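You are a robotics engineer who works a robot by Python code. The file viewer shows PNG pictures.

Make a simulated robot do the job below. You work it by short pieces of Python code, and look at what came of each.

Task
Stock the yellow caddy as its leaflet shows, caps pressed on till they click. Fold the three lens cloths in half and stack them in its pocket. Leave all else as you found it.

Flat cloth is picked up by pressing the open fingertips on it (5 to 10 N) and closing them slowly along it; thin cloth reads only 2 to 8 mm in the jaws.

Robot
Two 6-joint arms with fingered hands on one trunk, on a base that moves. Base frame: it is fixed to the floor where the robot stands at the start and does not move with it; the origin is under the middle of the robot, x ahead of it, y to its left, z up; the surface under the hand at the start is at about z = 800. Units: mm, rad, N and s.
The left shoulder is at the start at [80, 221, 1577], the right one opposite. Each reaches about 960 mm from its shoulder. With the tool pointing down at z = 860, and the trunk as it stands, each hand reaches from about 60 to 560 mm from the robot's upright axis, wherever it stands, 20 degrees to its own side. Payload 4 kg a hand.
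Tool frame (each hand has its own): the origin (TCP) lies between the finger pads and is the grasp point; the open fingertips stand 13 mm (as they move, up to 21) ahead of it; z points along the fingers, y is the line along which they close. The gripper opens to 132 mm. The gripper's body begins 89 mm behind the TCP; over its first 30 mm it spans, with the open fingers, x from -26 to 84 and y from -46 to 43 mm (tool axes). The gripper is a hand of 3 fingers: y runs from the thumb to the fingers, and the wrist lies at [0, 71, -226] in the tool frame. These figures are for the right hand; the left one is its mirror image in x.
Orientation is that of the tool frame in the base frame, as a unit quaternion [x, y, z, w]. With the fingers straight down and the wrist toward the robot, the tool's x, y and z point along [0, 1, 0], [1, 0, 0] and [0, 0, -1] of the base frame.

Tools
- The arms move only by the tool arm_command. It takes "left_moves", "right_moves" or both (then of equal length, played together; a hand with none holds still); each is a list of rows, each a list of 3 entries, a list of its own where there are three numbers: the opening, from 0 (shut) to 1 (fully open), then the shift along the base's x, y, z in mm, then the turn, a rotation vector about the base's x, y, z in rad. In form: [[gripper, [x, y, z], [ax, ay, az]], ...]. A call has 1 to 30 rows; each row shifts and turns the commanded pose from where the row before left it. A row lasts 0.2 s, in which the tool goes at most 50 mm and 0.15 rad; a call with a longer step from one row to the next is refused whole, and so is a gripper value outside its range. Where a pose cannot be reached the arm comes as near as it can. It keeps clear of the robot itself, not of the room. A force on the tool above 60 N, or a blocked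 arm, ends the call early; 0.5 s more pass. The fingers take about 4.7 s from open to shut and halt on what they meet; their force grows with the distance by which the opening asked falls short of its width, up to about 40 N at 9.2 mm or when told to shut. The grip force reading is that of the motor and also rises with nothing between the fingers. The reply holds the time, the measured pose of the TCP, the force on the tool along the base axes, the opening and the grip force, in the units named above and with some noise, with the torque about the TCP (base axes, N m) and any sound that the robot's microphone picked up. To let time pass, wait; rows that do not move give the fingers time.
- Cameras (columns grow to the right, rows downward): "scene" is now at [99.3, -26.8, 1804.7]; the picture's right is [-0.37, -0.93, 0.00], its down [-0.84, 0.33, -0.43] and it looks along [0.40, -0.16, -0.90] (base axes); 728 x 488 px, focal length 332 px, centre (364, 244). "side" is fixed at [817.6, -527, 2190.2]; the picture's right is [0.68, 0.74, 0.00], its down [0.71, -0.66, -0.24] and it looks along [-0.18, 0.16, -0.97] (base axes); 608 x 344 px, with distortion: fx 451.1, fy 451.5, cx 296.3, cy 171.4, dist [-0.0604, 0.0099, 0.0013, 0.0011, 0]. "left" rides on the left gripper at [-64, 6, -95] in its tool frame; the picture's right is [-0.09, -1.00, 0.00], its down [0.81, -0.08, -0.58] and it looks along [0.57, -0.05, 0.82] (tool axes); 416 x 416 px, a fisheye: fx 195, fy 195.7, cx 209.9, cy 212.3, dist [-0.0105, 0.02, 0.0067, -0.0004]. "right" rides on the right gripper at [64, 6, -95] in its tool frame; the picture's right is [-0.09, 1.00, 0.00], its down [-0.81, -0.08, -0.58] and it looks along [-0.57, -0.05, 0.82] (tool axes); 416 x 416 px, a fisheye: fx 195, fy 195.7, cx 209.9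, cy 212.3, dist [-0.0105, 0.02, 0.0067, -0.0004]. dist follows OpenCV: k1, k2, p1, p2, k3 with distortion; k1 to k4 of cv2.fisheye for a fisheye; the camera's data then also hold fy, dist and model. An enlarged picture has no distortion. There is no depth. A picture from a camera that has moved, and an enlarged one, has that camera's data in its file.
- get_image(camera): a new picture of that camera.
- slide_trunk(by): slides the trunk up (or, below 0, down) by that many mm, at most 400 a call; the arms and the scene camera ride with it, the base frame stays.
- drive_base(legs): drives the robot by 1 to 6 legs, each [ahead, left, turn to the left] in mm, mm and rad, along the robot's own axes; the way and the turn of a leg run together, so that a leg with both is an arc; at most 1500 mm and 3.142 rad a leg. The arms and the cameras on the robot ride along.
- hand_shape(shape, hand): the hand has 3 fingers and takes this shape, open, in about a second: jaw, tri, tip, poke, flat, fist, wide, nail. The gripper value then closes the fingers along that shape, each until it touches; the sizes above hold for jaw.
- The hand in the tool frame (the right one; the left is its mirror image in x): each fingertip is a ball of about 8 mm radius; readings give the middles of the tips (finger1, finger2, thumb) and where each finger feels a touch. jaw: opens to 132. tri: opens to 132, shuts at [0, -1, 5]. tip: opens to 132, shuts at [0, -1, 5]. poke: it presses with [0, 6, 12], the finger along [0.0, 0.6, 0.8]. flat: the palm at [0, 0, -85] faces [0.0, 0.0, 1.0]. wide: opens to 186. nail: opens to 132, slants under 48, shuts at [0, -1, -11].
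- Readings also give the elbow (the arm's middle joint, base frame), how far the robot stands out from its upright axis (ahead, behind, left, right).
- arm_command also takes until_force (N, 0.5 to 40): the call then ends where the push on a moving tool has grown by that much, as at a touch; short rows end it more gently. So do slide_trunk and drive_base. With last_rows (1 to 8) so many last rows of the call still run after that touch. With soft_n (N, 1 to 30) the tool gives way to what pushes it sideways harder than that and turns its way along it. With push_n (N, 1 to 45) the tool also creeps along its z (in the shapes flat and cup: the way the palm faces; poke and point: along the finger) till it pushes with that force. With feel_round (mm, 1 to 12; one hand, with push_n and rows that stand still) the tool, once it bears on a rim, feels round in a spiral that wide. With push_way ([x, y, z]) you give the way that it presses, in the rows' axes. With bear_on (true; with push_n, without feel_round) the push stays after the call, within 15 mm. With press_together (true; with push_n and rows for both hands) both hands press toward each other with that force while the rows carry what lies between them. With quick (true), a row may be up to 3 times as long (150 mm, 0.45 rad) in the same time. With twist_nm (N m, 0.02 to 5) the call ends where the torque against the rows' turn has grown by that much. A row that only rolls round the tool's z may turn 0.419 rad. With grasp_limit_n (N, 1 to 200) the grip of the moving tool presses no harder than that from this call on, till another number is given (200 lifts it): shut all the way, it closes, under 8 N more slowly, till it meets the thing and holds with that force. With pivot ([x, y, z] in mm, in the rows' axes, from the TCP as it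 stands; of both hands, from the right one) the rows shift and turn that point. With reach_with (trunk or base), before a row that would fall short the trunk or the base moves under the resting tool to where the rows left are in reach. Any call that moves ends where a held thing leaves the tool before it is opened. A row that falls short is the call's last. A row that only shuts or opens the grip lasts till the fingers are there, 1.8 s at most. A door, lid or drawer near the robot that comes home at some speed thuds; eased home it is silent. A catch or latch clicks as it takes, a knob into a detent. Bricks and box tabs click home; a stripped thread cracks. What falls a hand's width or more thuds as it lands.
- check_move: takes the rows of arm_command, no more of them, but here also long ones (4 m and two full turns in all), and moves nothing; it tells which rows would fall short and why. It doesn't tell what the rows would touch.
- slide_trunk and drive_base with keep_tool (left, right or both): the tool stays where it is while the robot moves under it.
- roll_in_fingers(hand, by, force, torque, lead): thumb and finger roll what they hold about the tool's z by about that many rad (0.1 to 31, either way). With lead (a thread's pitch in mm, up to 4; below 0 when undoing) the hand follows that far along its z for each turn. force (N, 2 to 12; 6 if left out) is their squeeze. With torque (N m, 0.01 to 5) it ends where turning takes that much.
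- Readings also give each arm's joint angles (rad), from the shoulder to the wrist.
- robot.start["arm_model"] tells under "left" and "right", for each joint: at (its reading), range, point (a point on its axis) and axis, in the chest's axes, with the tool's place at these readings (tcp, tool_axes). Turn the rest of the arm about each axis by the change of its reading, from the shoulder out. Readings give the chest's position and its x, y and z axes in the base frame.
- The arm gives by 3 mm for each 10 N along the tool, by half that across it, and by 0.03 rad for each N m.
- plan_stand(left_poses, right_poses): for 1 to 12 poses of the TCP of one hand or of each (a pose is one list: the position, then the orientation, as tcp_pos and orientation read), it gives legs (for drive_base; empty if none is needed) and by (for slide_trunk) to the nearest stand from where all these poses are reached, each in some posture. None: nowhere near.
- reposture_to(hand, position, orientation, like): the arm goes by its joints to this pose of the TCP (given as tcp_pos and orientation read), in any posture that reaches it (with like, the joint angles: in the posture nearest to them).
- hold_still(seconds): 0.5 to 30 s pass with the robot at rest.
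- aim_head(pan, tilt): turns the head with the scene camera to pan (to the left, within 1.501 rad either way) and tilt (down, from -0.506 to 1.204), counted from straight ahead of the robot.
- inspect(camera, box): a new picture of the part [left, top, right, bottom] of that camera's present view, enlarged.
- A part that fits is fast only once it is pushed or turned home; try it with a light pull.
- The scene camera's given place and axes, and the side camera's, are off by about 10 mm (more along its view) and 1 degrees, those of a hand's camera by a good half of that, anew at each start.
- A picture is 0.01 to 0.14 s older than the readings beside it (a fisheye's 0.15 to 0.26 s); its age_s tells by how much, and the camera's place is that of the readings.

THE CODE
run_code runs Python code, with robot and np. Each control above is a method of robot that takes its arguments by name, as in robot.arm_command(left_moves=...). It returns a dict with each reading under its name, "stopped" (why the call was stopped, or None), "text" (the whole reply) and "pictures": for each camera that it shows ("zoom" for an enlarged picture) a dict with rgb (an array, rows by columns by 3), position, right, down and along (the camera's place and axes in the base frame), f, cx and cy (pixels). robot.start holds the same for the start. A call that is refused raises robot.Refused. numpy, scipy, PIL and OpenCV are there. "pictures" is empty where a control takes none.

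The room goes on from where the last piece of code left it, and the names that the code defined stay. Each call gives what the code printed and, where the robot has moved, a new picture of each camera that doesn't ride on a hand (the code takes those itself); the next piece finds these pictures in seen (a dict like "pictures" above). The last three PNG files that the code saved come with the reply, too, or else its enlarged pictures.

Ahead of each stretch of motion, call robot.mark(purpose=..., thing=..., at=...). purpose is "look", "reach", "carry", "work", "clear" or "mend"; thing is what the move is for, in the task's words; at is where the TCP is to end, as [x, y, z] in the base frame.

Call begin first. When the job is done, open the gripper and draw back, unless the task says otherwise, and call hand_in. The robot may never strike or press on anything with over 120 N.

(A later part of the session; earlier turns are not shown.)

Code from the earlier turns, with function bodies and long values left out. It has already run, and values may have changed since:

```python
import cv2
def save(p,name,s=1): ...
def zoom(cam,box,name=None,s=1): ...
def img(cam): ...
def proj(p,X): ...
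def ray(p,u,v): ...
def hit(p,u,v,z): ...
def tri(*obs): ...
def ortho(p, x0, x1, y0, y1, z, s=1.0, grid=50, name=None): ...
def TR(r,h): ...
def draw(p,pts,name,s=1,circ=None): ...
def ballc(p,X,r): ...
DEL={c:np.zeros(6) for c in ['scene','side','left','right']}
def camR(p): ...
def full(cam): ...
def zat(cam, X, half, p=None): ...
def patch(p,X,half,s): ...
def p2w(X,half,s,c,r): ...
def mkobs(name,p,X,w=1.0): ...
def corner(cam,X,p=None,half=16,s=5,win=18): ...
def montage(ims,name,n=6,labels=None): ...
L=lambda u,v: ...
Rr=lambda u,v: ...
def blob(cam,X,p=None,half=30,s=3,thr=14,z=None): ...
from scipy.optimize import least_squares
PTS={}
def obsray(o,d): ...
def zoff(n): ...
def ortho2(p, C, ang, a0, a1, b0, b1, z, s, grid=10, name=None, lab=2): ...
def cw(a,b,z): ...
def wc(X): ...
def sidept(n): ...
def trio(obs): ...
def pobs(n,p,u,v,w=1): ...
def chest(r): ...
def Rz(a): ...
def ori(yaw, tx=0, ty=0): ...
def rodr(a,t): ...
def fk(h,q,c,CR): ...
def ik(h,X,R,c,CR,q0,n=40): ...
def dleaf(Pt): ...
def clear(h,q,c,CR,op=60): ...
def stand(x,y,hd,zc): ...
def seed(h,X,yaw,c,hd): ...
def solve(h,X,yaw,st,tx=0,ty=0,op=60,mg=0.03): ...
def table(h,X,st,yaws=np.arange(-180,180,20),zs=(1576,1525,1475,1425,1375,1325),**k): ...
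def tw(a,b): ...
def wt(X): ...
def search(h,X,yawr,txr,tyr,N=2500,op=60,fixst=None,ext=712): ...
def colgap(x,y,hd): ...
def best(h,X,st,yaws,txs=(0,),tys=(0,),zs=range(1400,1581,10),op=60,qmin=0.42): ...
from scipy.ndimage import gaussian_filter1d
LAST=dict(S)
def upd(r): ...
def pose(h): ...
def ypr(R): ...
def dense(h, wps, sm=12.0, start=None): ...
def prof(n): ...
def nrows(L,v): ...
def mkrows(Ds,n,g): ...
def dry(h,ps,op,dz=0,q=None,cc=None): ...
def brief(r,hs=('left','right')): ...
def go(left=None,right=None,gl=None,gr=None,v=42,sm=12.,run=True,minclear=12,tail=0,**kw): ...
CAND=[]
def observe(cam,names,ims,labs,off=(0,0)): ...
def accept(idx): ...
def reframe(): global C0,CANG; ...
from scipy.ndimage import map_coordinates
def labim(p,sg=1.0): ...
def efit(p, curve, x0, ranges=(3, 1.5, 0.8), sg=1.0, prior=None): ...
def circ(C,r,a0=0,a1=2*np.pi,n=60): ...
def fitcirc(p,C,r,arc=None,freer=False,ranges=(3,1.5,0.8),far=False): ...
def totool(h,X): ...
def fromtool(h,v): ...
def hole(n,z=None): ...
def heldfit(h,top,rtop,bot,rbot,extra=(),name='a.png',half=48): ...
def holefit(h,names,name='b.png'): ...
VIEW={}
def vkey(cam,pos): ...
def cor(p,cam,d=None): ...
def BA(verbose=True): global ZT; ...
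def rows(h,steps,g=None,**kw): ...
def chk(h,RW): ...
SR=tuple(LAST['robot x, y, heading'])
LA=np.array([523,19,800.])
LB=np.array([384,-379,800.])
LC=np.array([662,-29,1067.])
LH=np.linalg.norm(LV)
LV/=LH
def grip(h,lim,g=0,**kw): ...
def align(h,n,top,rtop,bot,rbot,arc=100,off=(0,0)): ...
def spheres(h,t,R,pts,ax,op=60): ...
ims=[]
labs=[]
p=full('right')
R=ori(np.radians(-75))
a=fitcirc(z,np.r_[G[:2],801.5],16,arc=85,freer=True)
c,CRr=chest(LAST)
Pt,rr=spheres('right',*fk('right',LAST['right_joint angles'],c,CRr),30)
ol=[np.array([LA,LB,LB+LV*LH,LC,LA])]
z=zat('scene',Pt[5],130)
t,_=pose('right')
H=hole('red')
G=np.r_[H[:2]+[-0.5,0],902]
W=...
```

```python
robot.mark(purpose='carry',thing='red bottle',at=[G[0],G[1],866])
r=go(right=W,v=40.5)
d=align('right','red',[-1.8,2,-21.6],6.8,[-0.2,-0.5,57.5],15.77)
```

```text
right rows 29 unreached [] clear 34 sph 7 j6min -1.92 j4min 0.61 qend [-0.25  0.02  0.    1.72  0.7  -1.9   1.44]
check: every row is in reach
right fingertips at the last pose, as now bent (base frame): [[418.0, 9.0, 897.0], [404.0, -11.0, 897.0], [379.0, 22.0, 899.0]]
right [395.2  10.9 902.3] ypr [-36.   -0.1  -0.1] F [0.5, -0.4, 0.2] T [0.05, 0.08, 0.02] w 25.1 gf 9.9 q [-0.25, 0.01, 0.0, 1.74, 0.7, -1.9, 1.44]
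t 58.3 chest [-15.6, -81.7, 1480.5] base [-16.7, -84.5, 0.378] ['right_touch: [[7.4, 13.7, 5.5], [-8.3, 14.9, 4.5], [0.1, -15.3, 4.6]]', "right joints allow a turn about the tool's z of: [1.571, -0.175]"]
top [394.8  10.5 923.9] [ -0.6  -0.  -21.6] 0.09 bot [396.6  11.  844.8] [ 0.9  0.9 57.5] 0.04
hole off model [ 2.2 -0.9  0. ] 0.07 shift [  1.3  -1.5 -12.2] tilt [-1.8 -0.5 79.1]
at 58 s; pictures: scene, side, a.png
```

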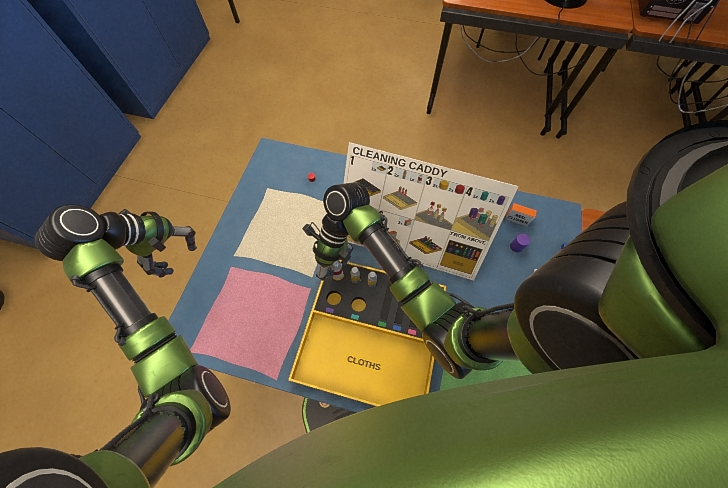

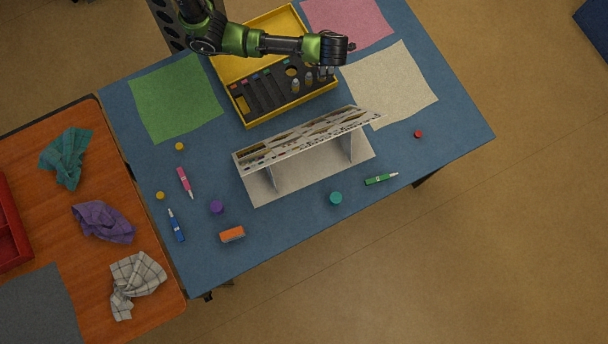

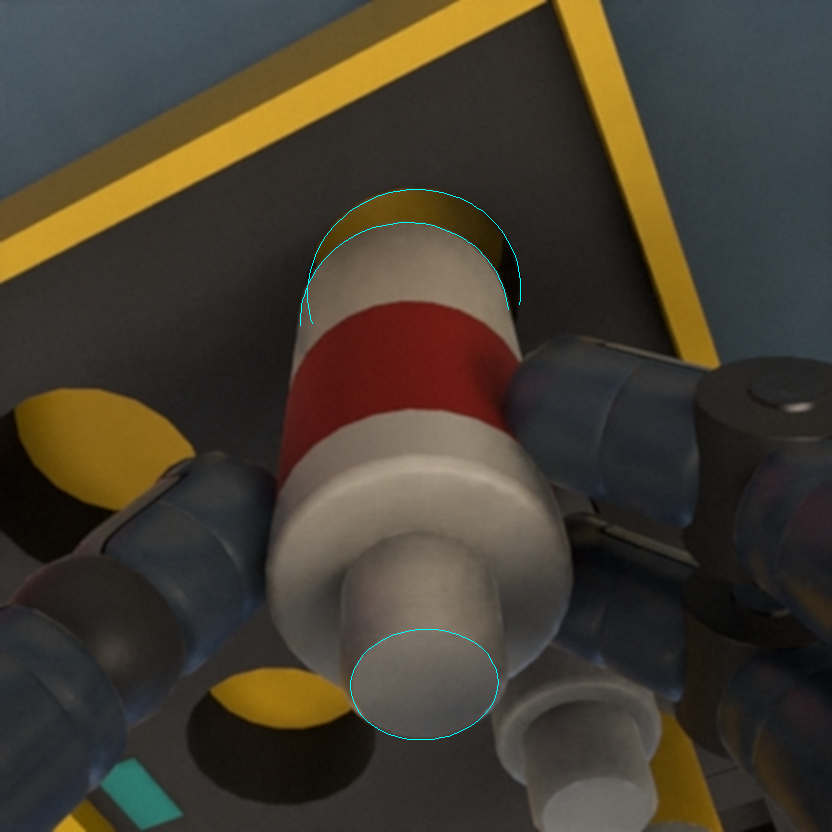

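```python
r=rows('right',[(0.8,-0.8,-3),(0.5,-0.6,-4)]+[(0,0,-5)]*5+[(0,0,-2.5)]*4,until_force=4)
if r['right_tcp_pos'][2]<870:
    robot.mark(purpose='clear',thing='red bottle',at=[396,10,925])
    r=rows('right',[(0,0,0)],g=0.33)
Y=np.arange(-180,0,10); Z=(1520,1500,1480)
table('right',hole('v2',921).round(),SR,yaws=Y,zs=Z)
table('right',hole('v3',921).round(),SR,yaws=Y,zs=Z)
table('right',[255,-481,815],SR,yaws=Y,zs=Z)
table('right',[255,-481,860],SR,yaws=Y,zs=Z)
table('right',[337,-625,815],SR,yaws=Y,zs=Z)
table('right',[337,-625,860],SR,yaws=Y,zs=Z)
t,_=pose('right'); Y1=PTS['yc1']; R=ori(np.radians(-135)); G=np.r_[Y1[:2],845]-R@[0,1.2,0]
W=[([t[0],t[1],925],-38),([400,-60,932],-54),([392,-180,925],-78),([368,-310,905],-106),([300,-440,875],-130),([G[0]+4,G[1]+4,860],-135),(G,-135)]
_=go(right=W,run=False,gr=0.33)
```

```text
STOPPED: stopped in row 11 (right hand): the force on the tool changed by as much as was asked; the commanded pose now lies on the row's line, as far along as the tool got
right [396.5   9.2 866.7] ypr [-36.   -0.1  -0.1] F [0.2, 0.8, 0.9] T [-0.08, 0.06, 0.03] w 25.1 gf 10.3 q [-0.25, 0.01, 0.0, 1.63, 0.68, -1.83, 1.37]
t 61.1 chest [-15.5, -81.5, 1480.4] base [-16.7, -84.5, 0.378] ['right_touch: [[8.4, 13.8, 5.1], [-8.5, 15.6, 5.2], [-0.5, -13.9, 4.1]]', "right joints allow a turn about the tool's z of: [1.571, -0.349]", "stopped in row 11 (right hand): the force on the tool changed by as much as was asked; the commanded pose now lies on the row's line, as far along as the tool got"]
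right [396.2   9.8 866.4] ypr [-36.   -0.3  -0. ] F [0.1, 0.4, 0.3] T [-0.08, 0.01, 0.02] w 43.4 gf 0.1 q [-0.25, 0.01, 0.0, 1.63, 0.68, -1.83, 1.37]
t 62.2 chest [-15.7, -81.7, 1480.5] base [-16.7, -84.5, 0.378] ['left_mean force: [0.25, -0.05, -0.24]', 'right_mean force: [0.29, 0.6, 0.59]', "right joints allow a turn about the tool's z of: [1.571, -0.349]"]
right [382. -40. 921.] (-16.7, -84.3, 0.378)
      -180 -170 -160 -150 -140 -130 -120 -110 -100  -90  -80  -70  -60  -50  -40  -30  -20  -10
1520   100  104  110  117    .  130  127  125  125  124  119  111  105  100   96    .    .    .
1500   100  104  110  117    .  130  127  125  125  124  119  111  105  100   96    .    .    .
1480   100  104  110  117    .  130  127  125  125  124  119  111  105  100   96    .    .    .
right [369. -86. 921.] (-16.7, -84.3, 0.378)
      -180 -170 -160 -150 -140 -130 -120 -110 -100  -90  -80  -70  -60  -50  -40  -30  -20  -10
1520    98  102  107  114    .  128  124  122  122  122  116  109  102   97   93    .    .    .
1500    98  102  107  114    .  128  124  122  122  122  116  109  102   97    .    .    .    .
1480    98  102  107  114    .  128  124  122  122  122  116  109  102   97    .    .    .    .
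right [255, -481, 815] (-16.7, -84.3, 0.378)
      -180 -170 -160 -150 -140 -130 -120 -110 -100  -90  -80  -70  -60  -50  -40  -30  -20  -10
1520   107   99   94   91   90   93   97  104    .    .    .    .    .    .    .    .  119  110
1500   107   99   94   91   90   93   97    .    .    .    .    .    .    .    .    .    .  110
1480   107   99   94   91   90   93   97    .    .    .    .    .    .    .    .    .    .    .
right [255, -481, 860] (-16.7, -84.3, 0.378)
      -180 -170 -160 -150 -140 -130 -120 -110 -100  -90  -80  -70  -60  -50  -40  -30  -20  -10
1520   117  110  106  104  105  109    .    .    .    .    .    .    .    .    .    .    .    .
1500   117  110  106  104  105  109    .    .    .    .    .    .    .    .    .    .    .    .
1480   117  110  106  104  105    .    .    .    .    .    .    .    .    .    .    .    .    .
right [337, -625, 815] (-16.7, -84.3, 0.378)
      -180 -170 -160 -150 -140 -130 -120 -110 -100  -90  -80  -70  -60  -50  -40  -30  -20  -10
1520   200  200  195  185  177  171  167  165  165  168  173  180  178  170  164  161  159  160
1500   200  200  195  185  177  171  167  165  165  168    .    .    .    .    .  161  159  160
1480   200  200  195  185  177  171  167  165    .    .    .    .    .    .    .    .    .  160
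right [337, -625, 860] (-16.7, -84.3, 0.378)
      -180 -170 -160 -150 -140 -130 -120 -110 -100  -90  -80  -70  -60  -50  -40  -30  -20  -10
1520   203  200  190  182  174  169  166  165    .    .    .    .    .    .    .    .    .  164
1500   203  200  190  182  174  169  166    .    .    .    .    .    .    .    .    .    .    .
1480   203  200  190  182  174  169    .    .    .    .    .    .    .    .    .    .    .    .
right rows 19 unreached [] clear 51 sph 13 j6min -1.93 j4min 1.65 qend [ 1.7  -0.26  0.    1.83  0.62 -1.9   1.15]
check: every row is in reach
right fingertips at the last pose, as now bent (base frame): [[244.0, -510.0, 840.0], [227.0, -493.0, 840.0], [277.0, -459.0, 841.0]]
at 62 s; pictures: scene, side
```

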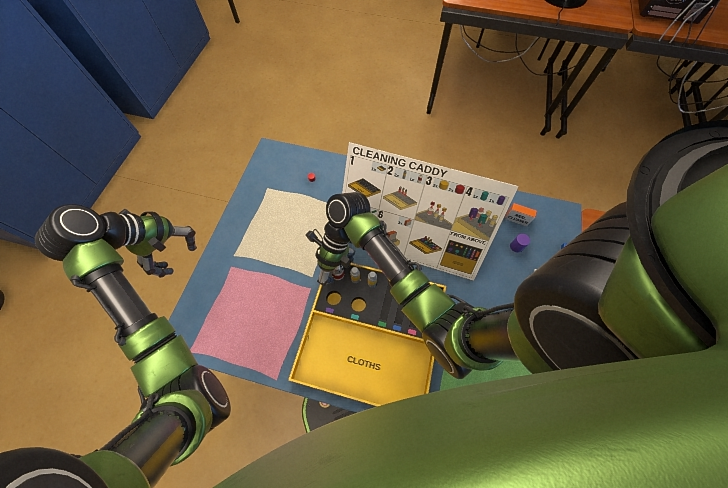

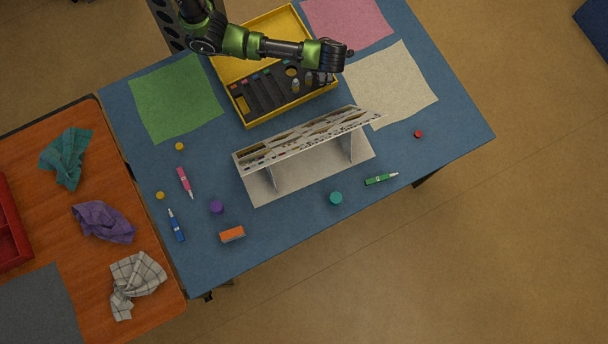

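```python
W[0]=([t[0],t[1],933],-39); W[1]=([400,-60,935],-55)
robot.mark(purpose='reach',thing='yellow cap',at=[255,-481,814])
r=go(right=W,gr=0.33)
z=zat('right',Y1,30); a=fitcirc(z,Y1,11.6,freer=True); print(a[0].round(1),a[1],a[3],(a[0]-Y1).round(1)); draw(z,[a[2]],'a.png',2); YC=a[0]
ims=[]
for n,zt,rr in [('red',887.6,6.8),('v2',899.8,7.3),('v3',899.8,7.3)]:
    ob=[]
    for cam in('scene','side'):
        z=zat(cam,hole(n,zt),20); a=fitcirc(z,hole(n,zt),rr,ranges=(2,1,.7)); ob.append(mkobs(n,z,a[0])); u,v=proj(z,a[0]).astype(int); ims.append(cv2.resize(draw(z,[a[2]],None)[v-50:v+50,u-50:u+50],(300,300)))
    X,e=trio(ob); print(n,X.round(1),e,(X-hole(n)).round(1)); PTS['top_'+n]=X
montage(ims,'b.png',6)
```

```text
right rows 19 unreached [] clear 51 sph 13 j6min -1.93 j4min 1.65 qend [ 1.7  -0.26  0.    1.83  0.62 -1.9   1.15]
check: every row is in reach
right fingertips at the last pose, as now bent (base frame): [[243.0, -510.0, 840.0], [226.0, -493.0, 840.0], [277.0, -459.0, 841.0]]
right [ 255.5 -480.8  846. ] ypr [-1.348e+02  0.000e+00  1.000e-01] F [0.1, -0.1, 0.8] T [0.0, 0.05, 0.01] w 43.7 gf 0.0 q [1.71, -0.27, 0.0, 1.84, 0.62, -1.91, 1.13]
t 66.5 chest [-16.3, -82.9, 1480.5] base [-16.7, -84.5, 0.378] ["right joints allow a turn about the tool's z of: [1.745, -0.175]"]
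[ 254.6 -483.6  816.8] 11.99583966842266 0.04 [-0.1 -2.5  0. ]
red [395.4   8.8 888.8] [0.28, 0.28] [-0.3 -1.6 56.2]
v2 [382.  -39.3 901.7] [0.3, 0.3] [-0.   0.3 69.1]
v3 [369.8 -85.3 901.4] [0.39, 0.39] [ 0.3  0.6 68.8]
at 67 s; pictures: scene, side, a.png, b.png
```

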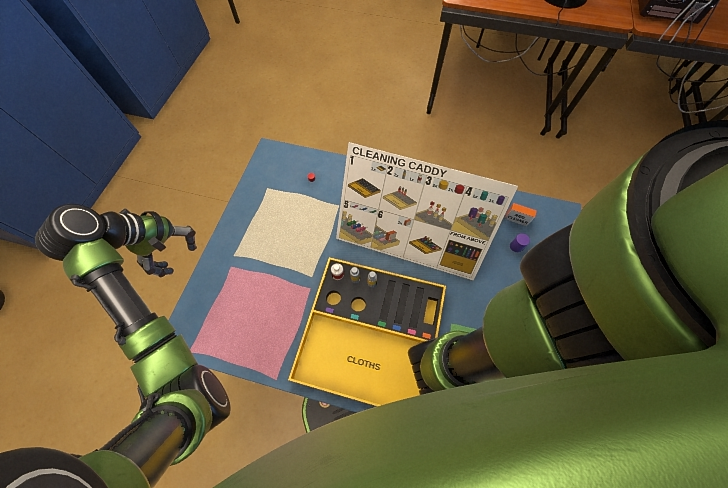

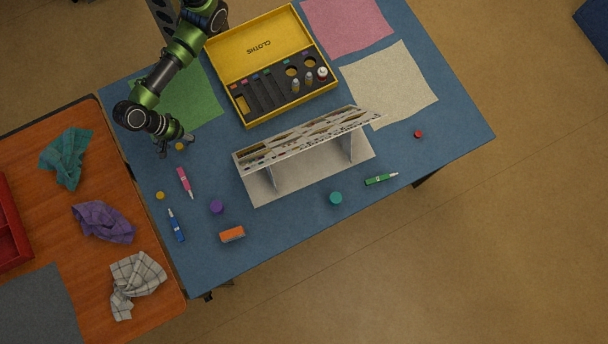

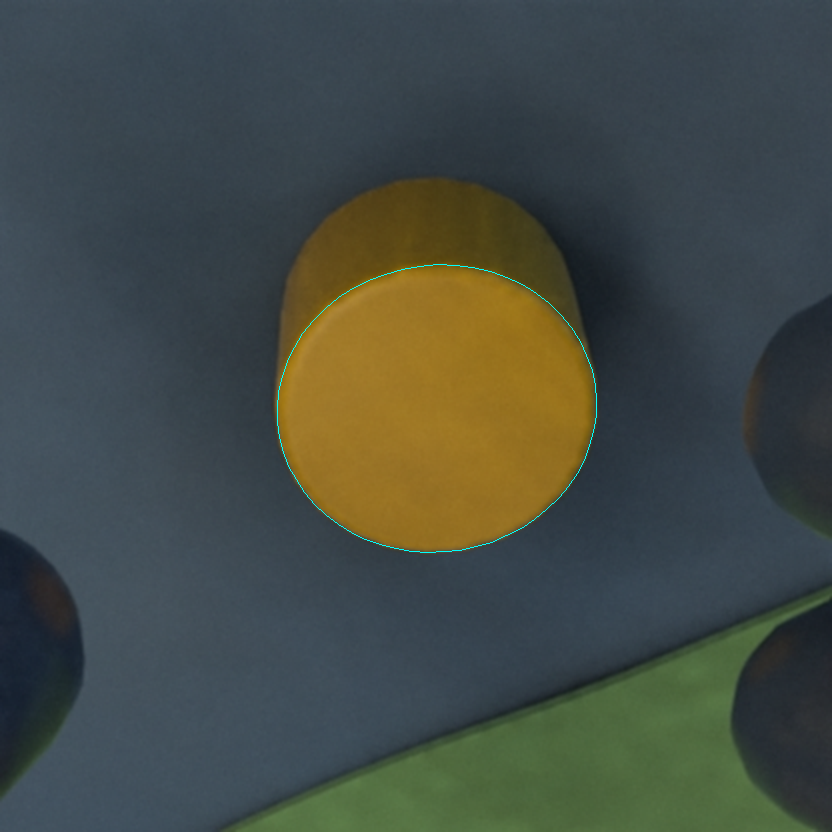

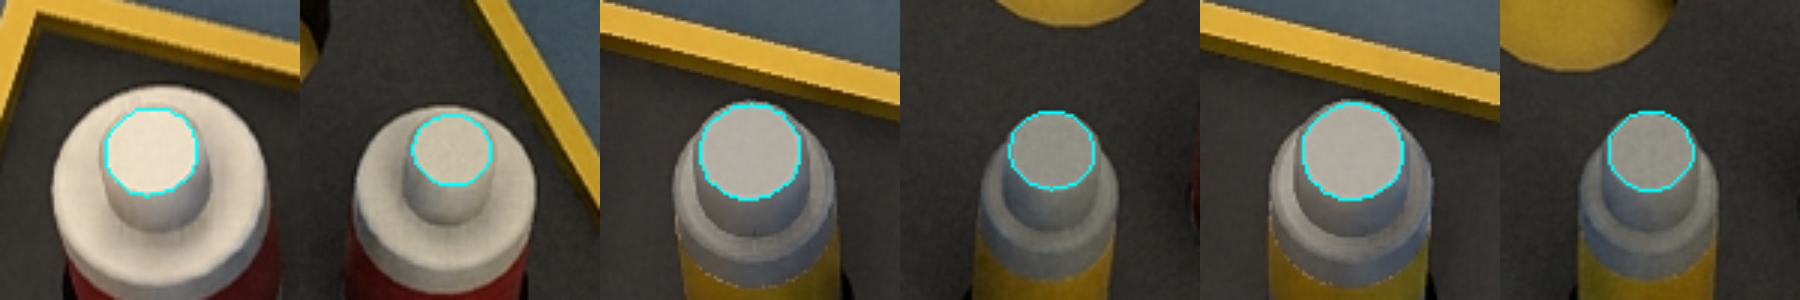

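```python
t,R=pose('right'); G=YC-R@[0,1.2,0]; d=G[:2]-t[:2]; print(d)
r=rows('right',[(d[0]/2,d[1]/2,-5),(d[0]/2,d[1]/2,-5)]+[(0,0,-5)]*3+[(0,0,-2)]*7+[(0,0,2.0)],g=0.28,until_force=3,last_rows=1)
print(r['right_fingertips'])
```

```text
[-0.10242974 -1.98583863]
right [ 255.7 -483.   816.5] ypr [-1.348e+02 -1.000e-01  0.000e+00] F [0.7, -0.7, 0.5] T [0.1, 0.11, 0.04] w 38.1 gf 0.1 q [1.71, -0.25, 0.0, 1.74, 0.61, -1.84, 1.08]
t 70.0 chest [-16.4, -82.8, 1480.5] base [-16.7, -84.5, 0.378] ["right joints allow a turn about the tool's z of: [1.745, -0.349]", 'a touch in row 11; it went on from row 13']
[[12.4, 26.2, 5.4], [-12.2, 26.6, 5.3], [-0.2, -26.5, 4.4]]
at 70 s; pictures: scene, side
```

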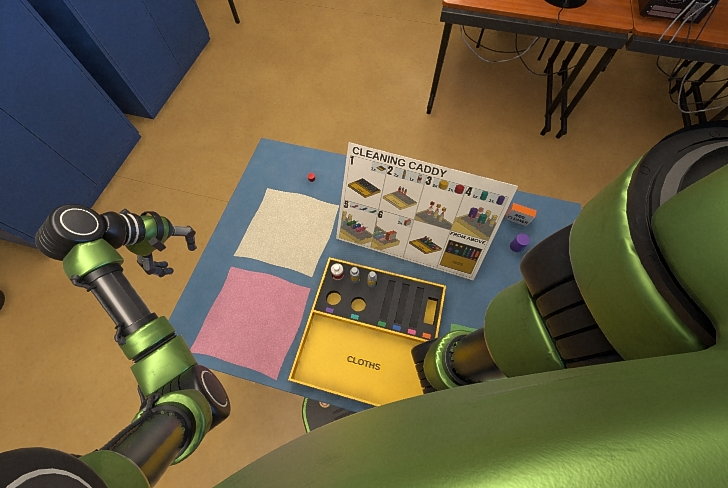

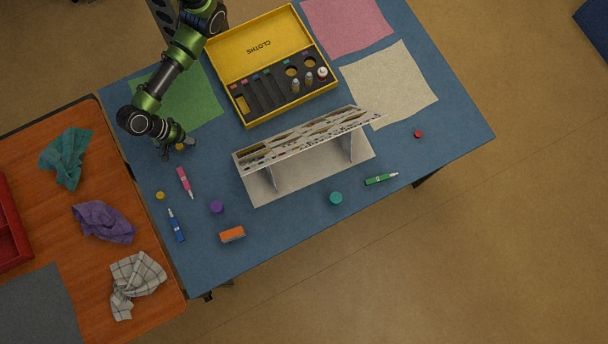

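```python
grip('right',25)
def capfit(h,ztop,rr,xy=(0,1.2),ht=16.9,name='a.png',extra=(),half=26):
    top=fromtool(h,[xy[0],xy[1],ztop]); z=zat(h,top+[0,0,-7],half)
    a=fitcirc(z,top,rr,freer=True,ranges=(2.5,1.2,.6)); b=fitcirc(z,a[0]+[0,0,-ht],a[1],arc=55,ranges=(1.5,.8,.5))
    print('cap top',a[0].round(1),'r',round(a[1],2),a[3],'tool',totool(h,a[0]).round(1),'| rim',b[0].round(1),b[3],'tool',totool(h,b[0]).round(1))
    draw(z,[a[2],b[2]]+list(extra),name,2); return a[0],b[0]
t,R=pose('right'); ZTOP=t[2]-816.8
tp,bt=capfit('right',ZTOP,12)
```

```text
right [ 255.8 -482.7  816.4] ypr [-1.348e+02 -1.000e-01  0.000e+00] F [0.7, -0.6, 0.2] T [0.09, 0.11, 0.04] w 18.0 gf 25.0 q [1.71, -0.25, 0.0, 1.74, 0.61, -1.84, 1.08]
t 71.7 chest [-16.4, -82.8, 1480.5] base [-16.7, -84.5, 0.378] ['left_mean force: [0.08, 0.2, -0.18]', 'right_mean force: [0.63, -0.7, 0.45]', 'right_touch: [[8.9, 9.8, 2.7], [-8.1, 12.0, 3.0], [-0.4, -8.9, 1.5]]', "right joints allow a turn about the tool's z of: [1.745, -0.349]"]
[[11.9, 13.0, 5.0], [-12.0, 16.2, 4.9], [-0.9, -14.3, 1.4]]
cap top [ 251.6 -482.5  816.8] r 12.21 0.13 tool [-3.2  2.8 -0.4] | rim [ 252.9 -482.   799.9] 0.04 tool [-2.5  1.5 16.5]
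at 72 s; pictures: scene, side, a.png
```

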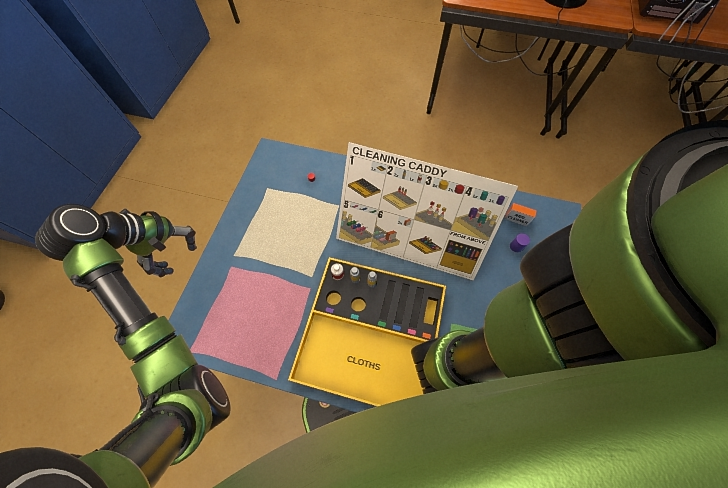

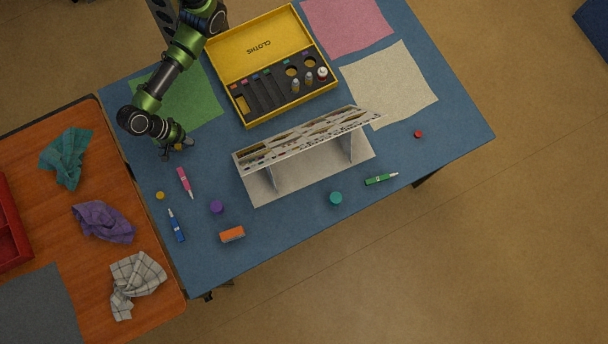

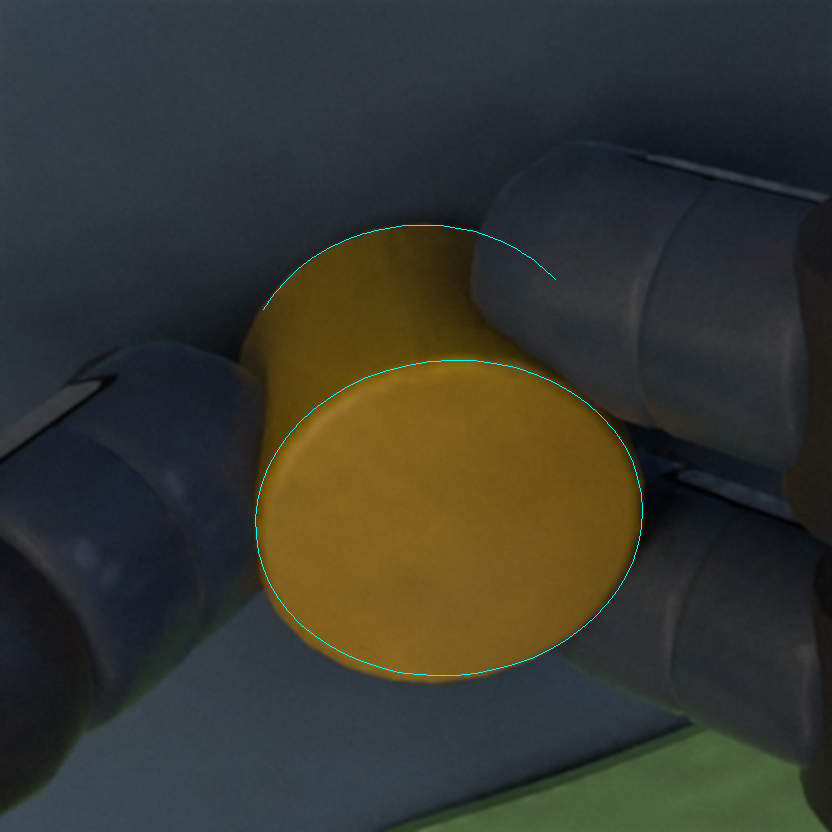

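```python
def efit2(p,curve,x0,ranges=(1.5,.8,.5),sg=1.0,prior=None):
    L=labim(p,sg); x=np.array(x0,float)
    for rg in ranges:
        Pt,N,T=curve(x); a=proj(p,Pt); tt=proj(p,Pt+T*.1)-a; nn=np.stack([-tt[:,1],tt[:,0]],1); nn/=np.linalg.norm(nn,axis=1)[:,None]
        sc=p['f']/((Pt-p['position'])@p['along']); ts=np.linspace(-rg,rg,41); uv=a[:,None]+ts[None,:,None]*(nn*sc[:,None])[:,None]-.5
        ins=(uv.min((1,2))>1)&(uv[...,0].max(1)<L.shape[1]-2)&(uv[...,1].max(1)<L.shape[0]-2)
        V=np.stack([map_coordinates(L[...,k],[uv[...,1],uv[...,0]],order=1) for k in range(3)],-1)
        g=gaussian_filter1d(np.linalg.norm(np.gradient(V,axis=1),axis=2),1,axis=1); k=g.argmax(1); st=g.max(1); ok=ins&(k>0)&(k<40)
        E=(uv[np.arange(len(k)),k]+.5)[ok]; w=np.sqrt(np.minimum(st[ok]/np.median(st[ok]),1.3))
        def res(x):
            r=((E-proj(p,curve(x)[0][ok]))*nn[ok]).sum(1)/sc[ok]*w
            return r if prior is None else np.r_[r,prior(x)]
        s=least_squares(res,x,loss='cauchy',f_scale=0.15*rg); x=s.x
    return x,E,float(np.median(np.abs(s.fun)))
def cylcurve(p,r,ht,botarc=(-55,55),toparc=(-180,180),sides=((-1,0.1,0.9),(1,0.1,0.9)),rtop=None):
    def cv(x):
        C=x[:3]; ax=np.array([x[3],x[4],1.]); ax/=np.linalg.norm(ax); d=p['position']-C; e1=d-(d@ax)*ax; D=np.linalg.norm(e1); e1/=D; e2=np.cross(ax,e1); Ps=[];Ts=[]
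        for c,rr,(a0,a1),n in((C,rtop or r,toparc,60),(C-ax*ht,r,botarc,24)):
            t=np.radians(np.linspace(a0,a1,n))[:,None]; Ps.append(c+rr*(np.cos(t)*e1+np.sin(t)*e2)); Ts.append(-np.sin(t)*e1+np.cos(t)*e2)
        for s,f0,f1 in sides:
            th=s*np.arccos(r/D); f=np.linspace(f0,f1,10)[:,None]; Ps.append(C+r*(np.cos(th)*e1+np.sin(th)*e2)-ax*ht*f); Ts.append(np.tile(ax,(10,1)))
        return np.vstack(Ps),None,np.vstack(Ts)
    return cv
def dots(p,Pt,E,name,s=2):
    im=cv2.resize(np.asarray(p['rgb']).astype(np.uint8),None,fx=s,fy=s,interpolation=cv2.INTER_CUBIC)
    for u,v in proj(p,Pt)*s: cv2.circle(im,(int(u),int(v)),2,(0,255,255),-1)
    if E is not None:
        for u,v in E*s: cv2.circle(im,(int(u),int(v)),1,(255,0,255),-1)
    if name: save(im,name)
    return im
def capfit2(h,top,r=12.0,ht=16.6,name='a.png',botarc=(-20,70),sides=((1,0.1,0.4),),**k):
    z=zat(h,top+[0,0,-7],26); cv=cylcurve(z,r,ht,botarc=botarc,sides=sides,**k)
    x,E,e=efit2(z,cv,np.r_[top,0,0],ranges=(2,1.2,.7,.4)); ax=np.array([x[3],x[4],1.]); ax/=np.linalg.norm(ax); R=pose(h)[1]
    print('top',x[:3].round(1),'tool',totool(h,x[:3]).round(1),'tilt deg (base x,y)',np.degrees(x[3:]).round(1),'tool',np.degrees((R.T@ax)[:2]).round(1),'rim',(x[:3]-ax*ht).round(1),'res',round(e,3))
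    dots(z,cv(x)[0],E,name); return x[:3],ax
tp,ax=capfit2('right',tp+[1,0,1])
```

```text
top [ 253.7 -484.5  821.1] tool [-0.2  2.7 -4.7] tilt deg (base x,y) [-4.4 -3.1] tool [-0.9  5.3] rim [ 255.  -483.6  804.5] res 0.052
at 72 s; pictures: a.png
```

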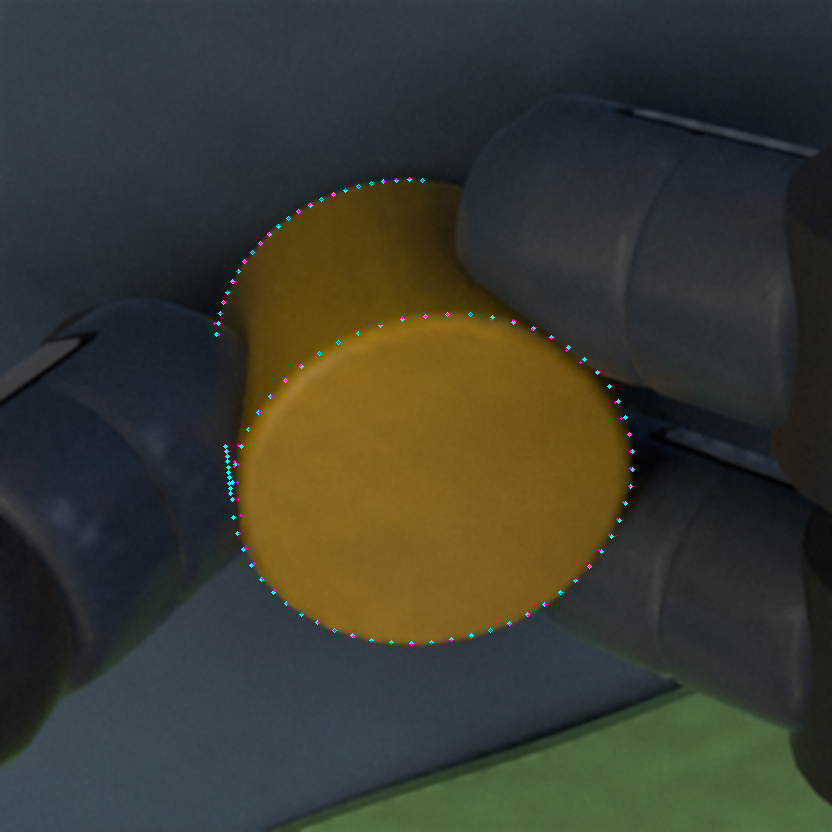

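```python
CT=totool('right',tp); CA=pose('right')[1].T@ax; RIM=CT-CA*16.6; print(RIM)
def level(CA): return np.degrees(np.arctan2(CA[1],-CA[2]))*-1, np.degrees(np.arcsin(CA[0]))
tx,ty=level(CA); R=ori(np.radians(-45),np.radians(tx),np.radians(ty)); print(tx,ty,(R@CA).round(3))
N=PTS['top_v2']; G=N+[-1.5,-0.5,8]-R@RIM; t,_=pose('right')
W=[([t[0]+3,t[1]+3,850],-135),([305,-435,880],-130),([368,-310,910],-106,-2),([392,-180,932],-76,-4),([385,-75,936],-50,tx,ty),([G[0],G[1],933],-45,tx,ty),(G,-45,tx,ty)]
robot.mark(purpose='carry',thing='yellow cap',at=[G[0],G[1],900])
r=go(right=W,v=40,sm=8)
print(r['right_fingertips'])
tp,ax=capfit2('right',fromtool('right',CT))
ims=[]
for cam in('scene','side','right'):
    z=zat(cam,N,30); im=draw(z,[circ(N,7.3)[0],circ(tp,12)[0],circ(tp-ax*16.6,12)[0]],None); u,v=proj(z,N+[0,0,8]).astype(int); k=75 if cam!='right' else 200
    ims.append(cv2.resize(im[max(v-k,0):v+k,max(u-k,0):u+k],(500,500),interpolation=cv2.INTER_CUBIC))
montage(ims,'b.png',3)
```

```text
[ 0.07320826  1.19105049 11.85606565]
-5.356178409048656 -0.8609250418285772 [-0. -0.  1.]
right rows 18 unreached [] clear 54 sph 13 j6min -1.94 j4min 1.77 qend [-0.21 -0.11  0.    1.93  0.63 -1.9   1.57]
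check: every row is in reach
right fingertips at the last pose, as now bent (base frame): [[396.0, -39.0, 917.0], [381.0, -58.0, 918.0], [369.0, -28.0, 918.0]]
right [378.4 -37.8 921.4] ypr [-45.   -5.1  -1. ] F [0.6, -0.3, 0.3] T [0.05, 0.1, 0.01] w 17.4 gf 24.9 q [-0.22, -0.12, 0.0, 1.94, 0.63, -1.9, 1.57]
t 75.8 chest [-15.9, -82.0, 1480.5] base [-16.7, -84.5, 0.378] ['right_touch: [[8.1, 9.9, 2.7], [-7.4, 12.5, 3.5], [-0.3, -9.9, 2.5]]', "right joints allow a turn about the tool's z of: [1.396, -0.175]"]
[[11.8, 13.3, 4.0], [-11.2, 15.1, 3.4], [-0.5, -14.9, 2.0]]
top [380.7 -38.4 926.8] tool [ 1.1  2.5 -5.2] tilt deg (base x,y) [0.8 0. ] tool [-0.4  5.6] rim [380.5 -38.4 910.2] res 0.049
at 76 s; pictures: scene, side, a.png, b.png
```

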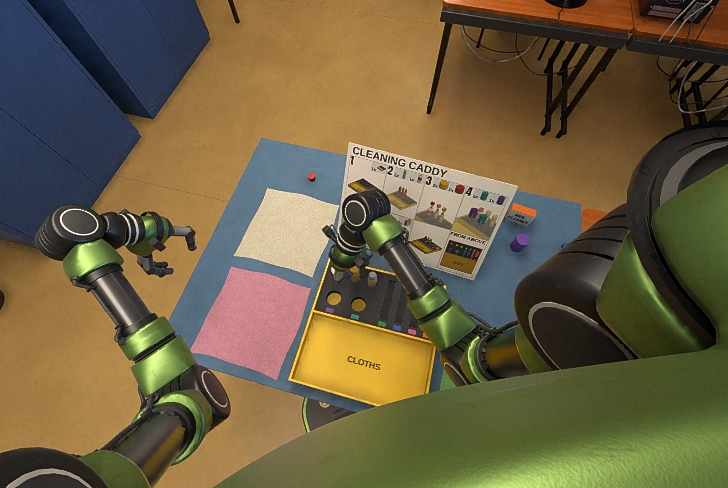

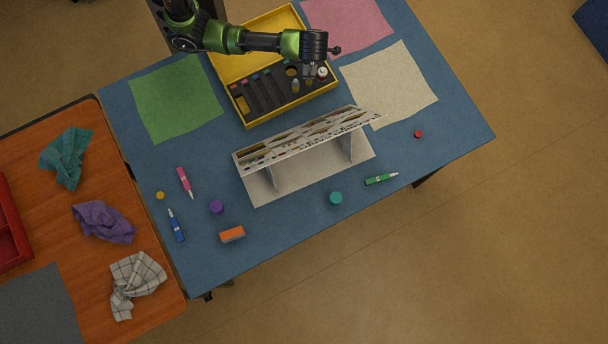

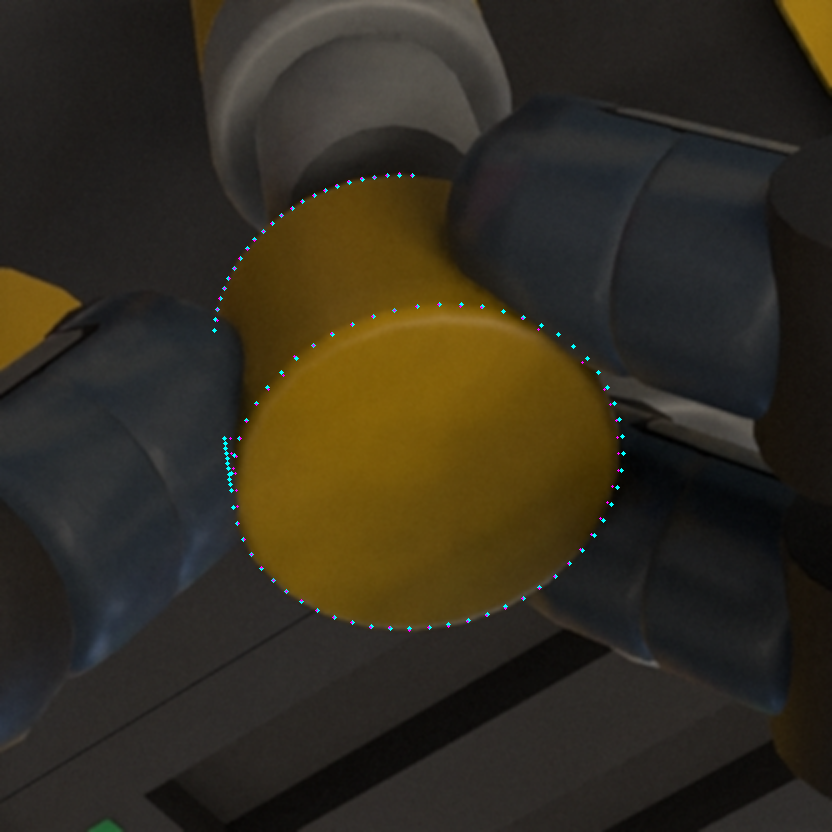

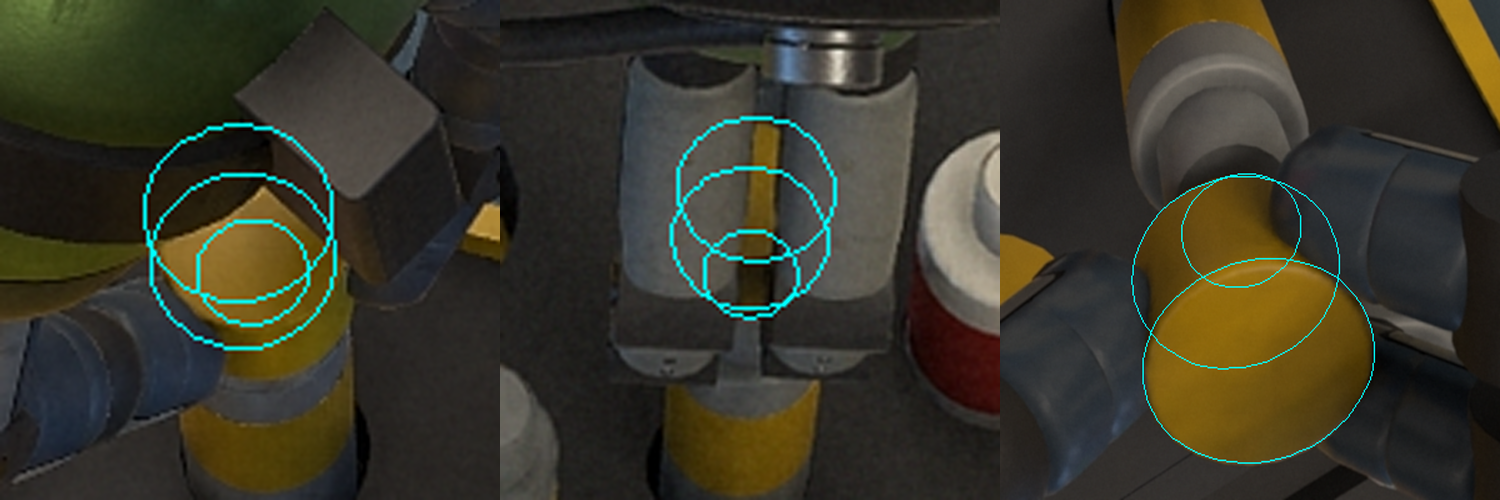

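```python
def resect(cam,obs,verbose=True):
    # this view's own error from known points
    S6=np.array([1.5,1.5,1.2,.003,.003,.003]); base=DEL[cam]
    def res(v): 
        out=[v/S6]
        for o in obs:
            c,d=obsray(o,base+v); out.append(np.cross(PTS[o['n']]-c,d)/0.3*o['w'])
        return np.concatenate(out)
    s=least_squares(res,np.zeros(6),loss='soft_l1',f_scale=2,x_scale=S6); k=vkey(cam,obs[0]['pos']) or (cam,tuple(obs[0]['pos'])); VIEW[k]=s.x
    if verbose: print('view',s.x[:3].round(1),np.degrees(s.x[3:]).round(2),[ (o['n'],round(float(np.linalg.norm(s.fun[6+3*i:9+3*i])*.3/o['w']),1)) for i,o in enumerate(obs)])
def obscirc(cam,n,r,ims,labs,off=(0,0),arc=None,far=False):
    z=zat(cam,PTS[n],r*1.6+6); a=fitcirc(z,PTS[n]+np.r_[off,0],r,arc=arc,far=far,ranges=(3,1.5,.8,.5)); CAND.append(mkobs(n,z,a[0])); print(len(CAND)-1,cam,n,(a[0]-PTS[n])[:2].round(1),a[3])
    ims.append(cv2.resize(draw(z,[a[2]],None),(160,160),interpolation=cv2.INTER_AREA)); labs.append('%d %s'%(len(CAND)-1,n))
PTS['h_pur']=hole('pur'); PTS['h_teal']=hole('teal')
ims=[];labs=[]
observe('right',['c3','p2','c2','tg_pu','tg_te','tg_gr','tg_bl','tg_pi','tg_or'],ims,labs,off=(2,1))
obscirc('right','top_red',6.8,ims,labs,(3,2)); obscirc('right','top_v2',7.3,ims,labs,(3,2),arc=55); obscirc('right','h_pur',20.05,ims,labs,(2,1))
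montage(ims,'a.png',6,labs); save(full('right'),'b.png',2)
```

```text
78 right c3 [0.7 0.8] 0
79 right p2 [1.1 0.7] 0
80 right c2 [1.9 0.9] 0
81 right tg_pu [2.4 1.1] 15.6
82 right tg_te [-5.3 -8.4] 26.8
83 right tg_gr [3.7 2.9] 15.3
84 right tg_bl [4.  3.4] 15.6
85 right tg_pi [4.4 3.9] 14.8
86 right tg_or [4.7 4.7] 14.6
87 right top_red [1.4 1.9] 0.12
88 right top_v2 [2.1 2.9] 0.04
89 right h_pur [1.7 1.2] 0.17
at 76 s; pictures: a.png, b.png
```

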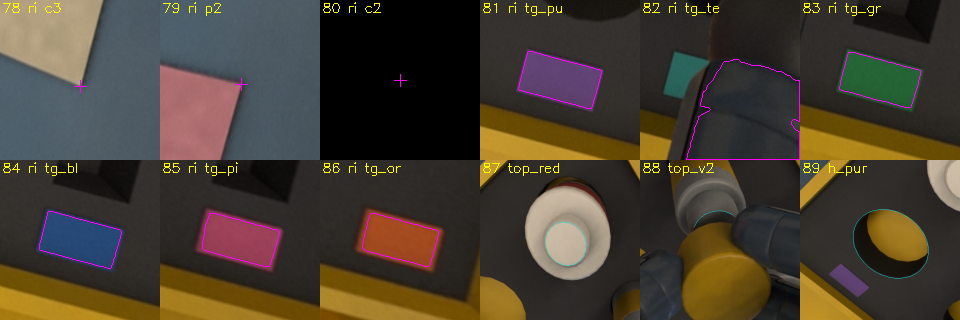

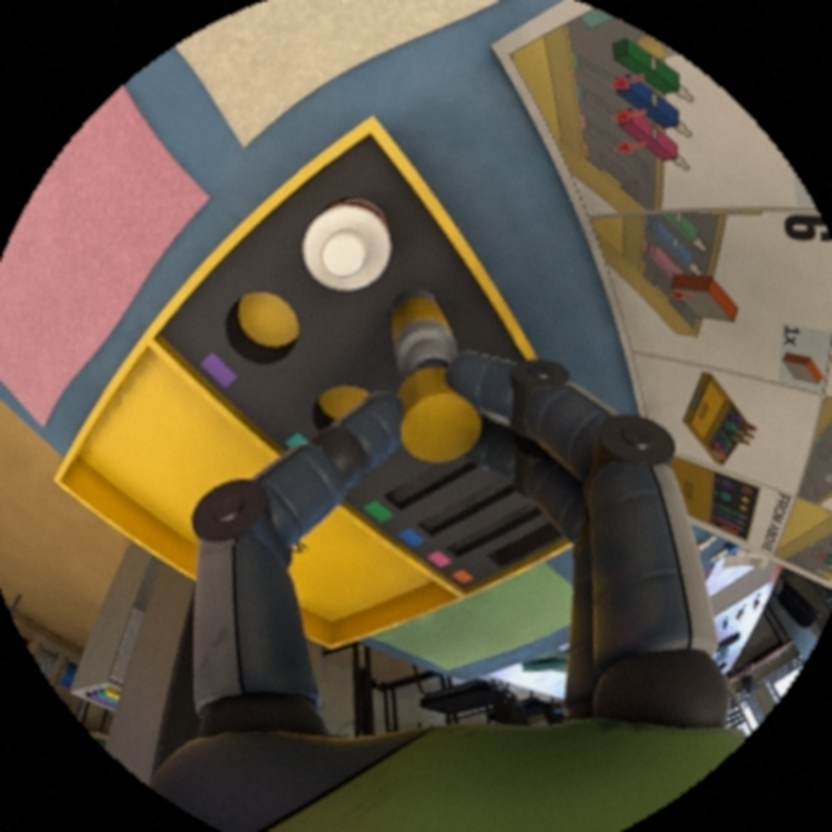

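```python
resect('right',[CAND[i] for i in (78,79,81,83,84,85,86,87,88)])
z=zat('right',N,20); a=fitcirc(z,N,7.3,arc=55,ranges=(1.5,.8,.5)); print('neck',a[0].round(1),(a[0]-N).round(1)); NK=a[0]
tp,ax=capfit2('right',tp+[-2,-2.5,0]); print('shift',(NK-(tp-ax*16.6)).round(1))
ims=[]
for cam in('scene','side'):
    z=zat(cam,N,30); u,v=proj(z,N+[0,0,8]).astype(int); k=60; z=dict(z); z['rgb']=cv2.resize(np.asarray(z['rgb']).astype(np.uint8)[v-k:v+k,u-k:u+k],None,fx=5,fy=5,interpolation=cv2.INTER_CUBIC); z['f']*=5; z['cx']=(z['cx']-(u-k))*5; z['cy']=(z['cy']-(v-k))*5
    ims.append(draw(z,[circ(N+[0,0,-14],12)[0],circ(tp,12)[0],circ(tp-ax*16.6,12)[0]],None))
montage(ims,'b.png',2)
```

```text
view [ 0.9  2.9 -1.1] [-0.03 -0.08  0.23] [('c3', 0.1), ('p2', 0.1), ('tg_pu', 0.1), ('tg_gr', 0.0), ('tg_bl', 0.0), ('tg_pi', 0.1), ('tg_or', 0.1), ('top_red', 0.2), ('top_v2', 0.2)]
neck [382.3 -39.1 901.7] [0.3 0.2 0. ]
top [379.7 -39.9 929.6] tool [-0.7  3.1 -8. ] tilt deg (base x,y) [ 0.8 -0.1] tool [-0.5  5.6] rim [379.5 -39.9 913. ] res 0.044
shift [  2.9   0.8 -11.3]
at 76 s; pictures: a.png, b.png
```

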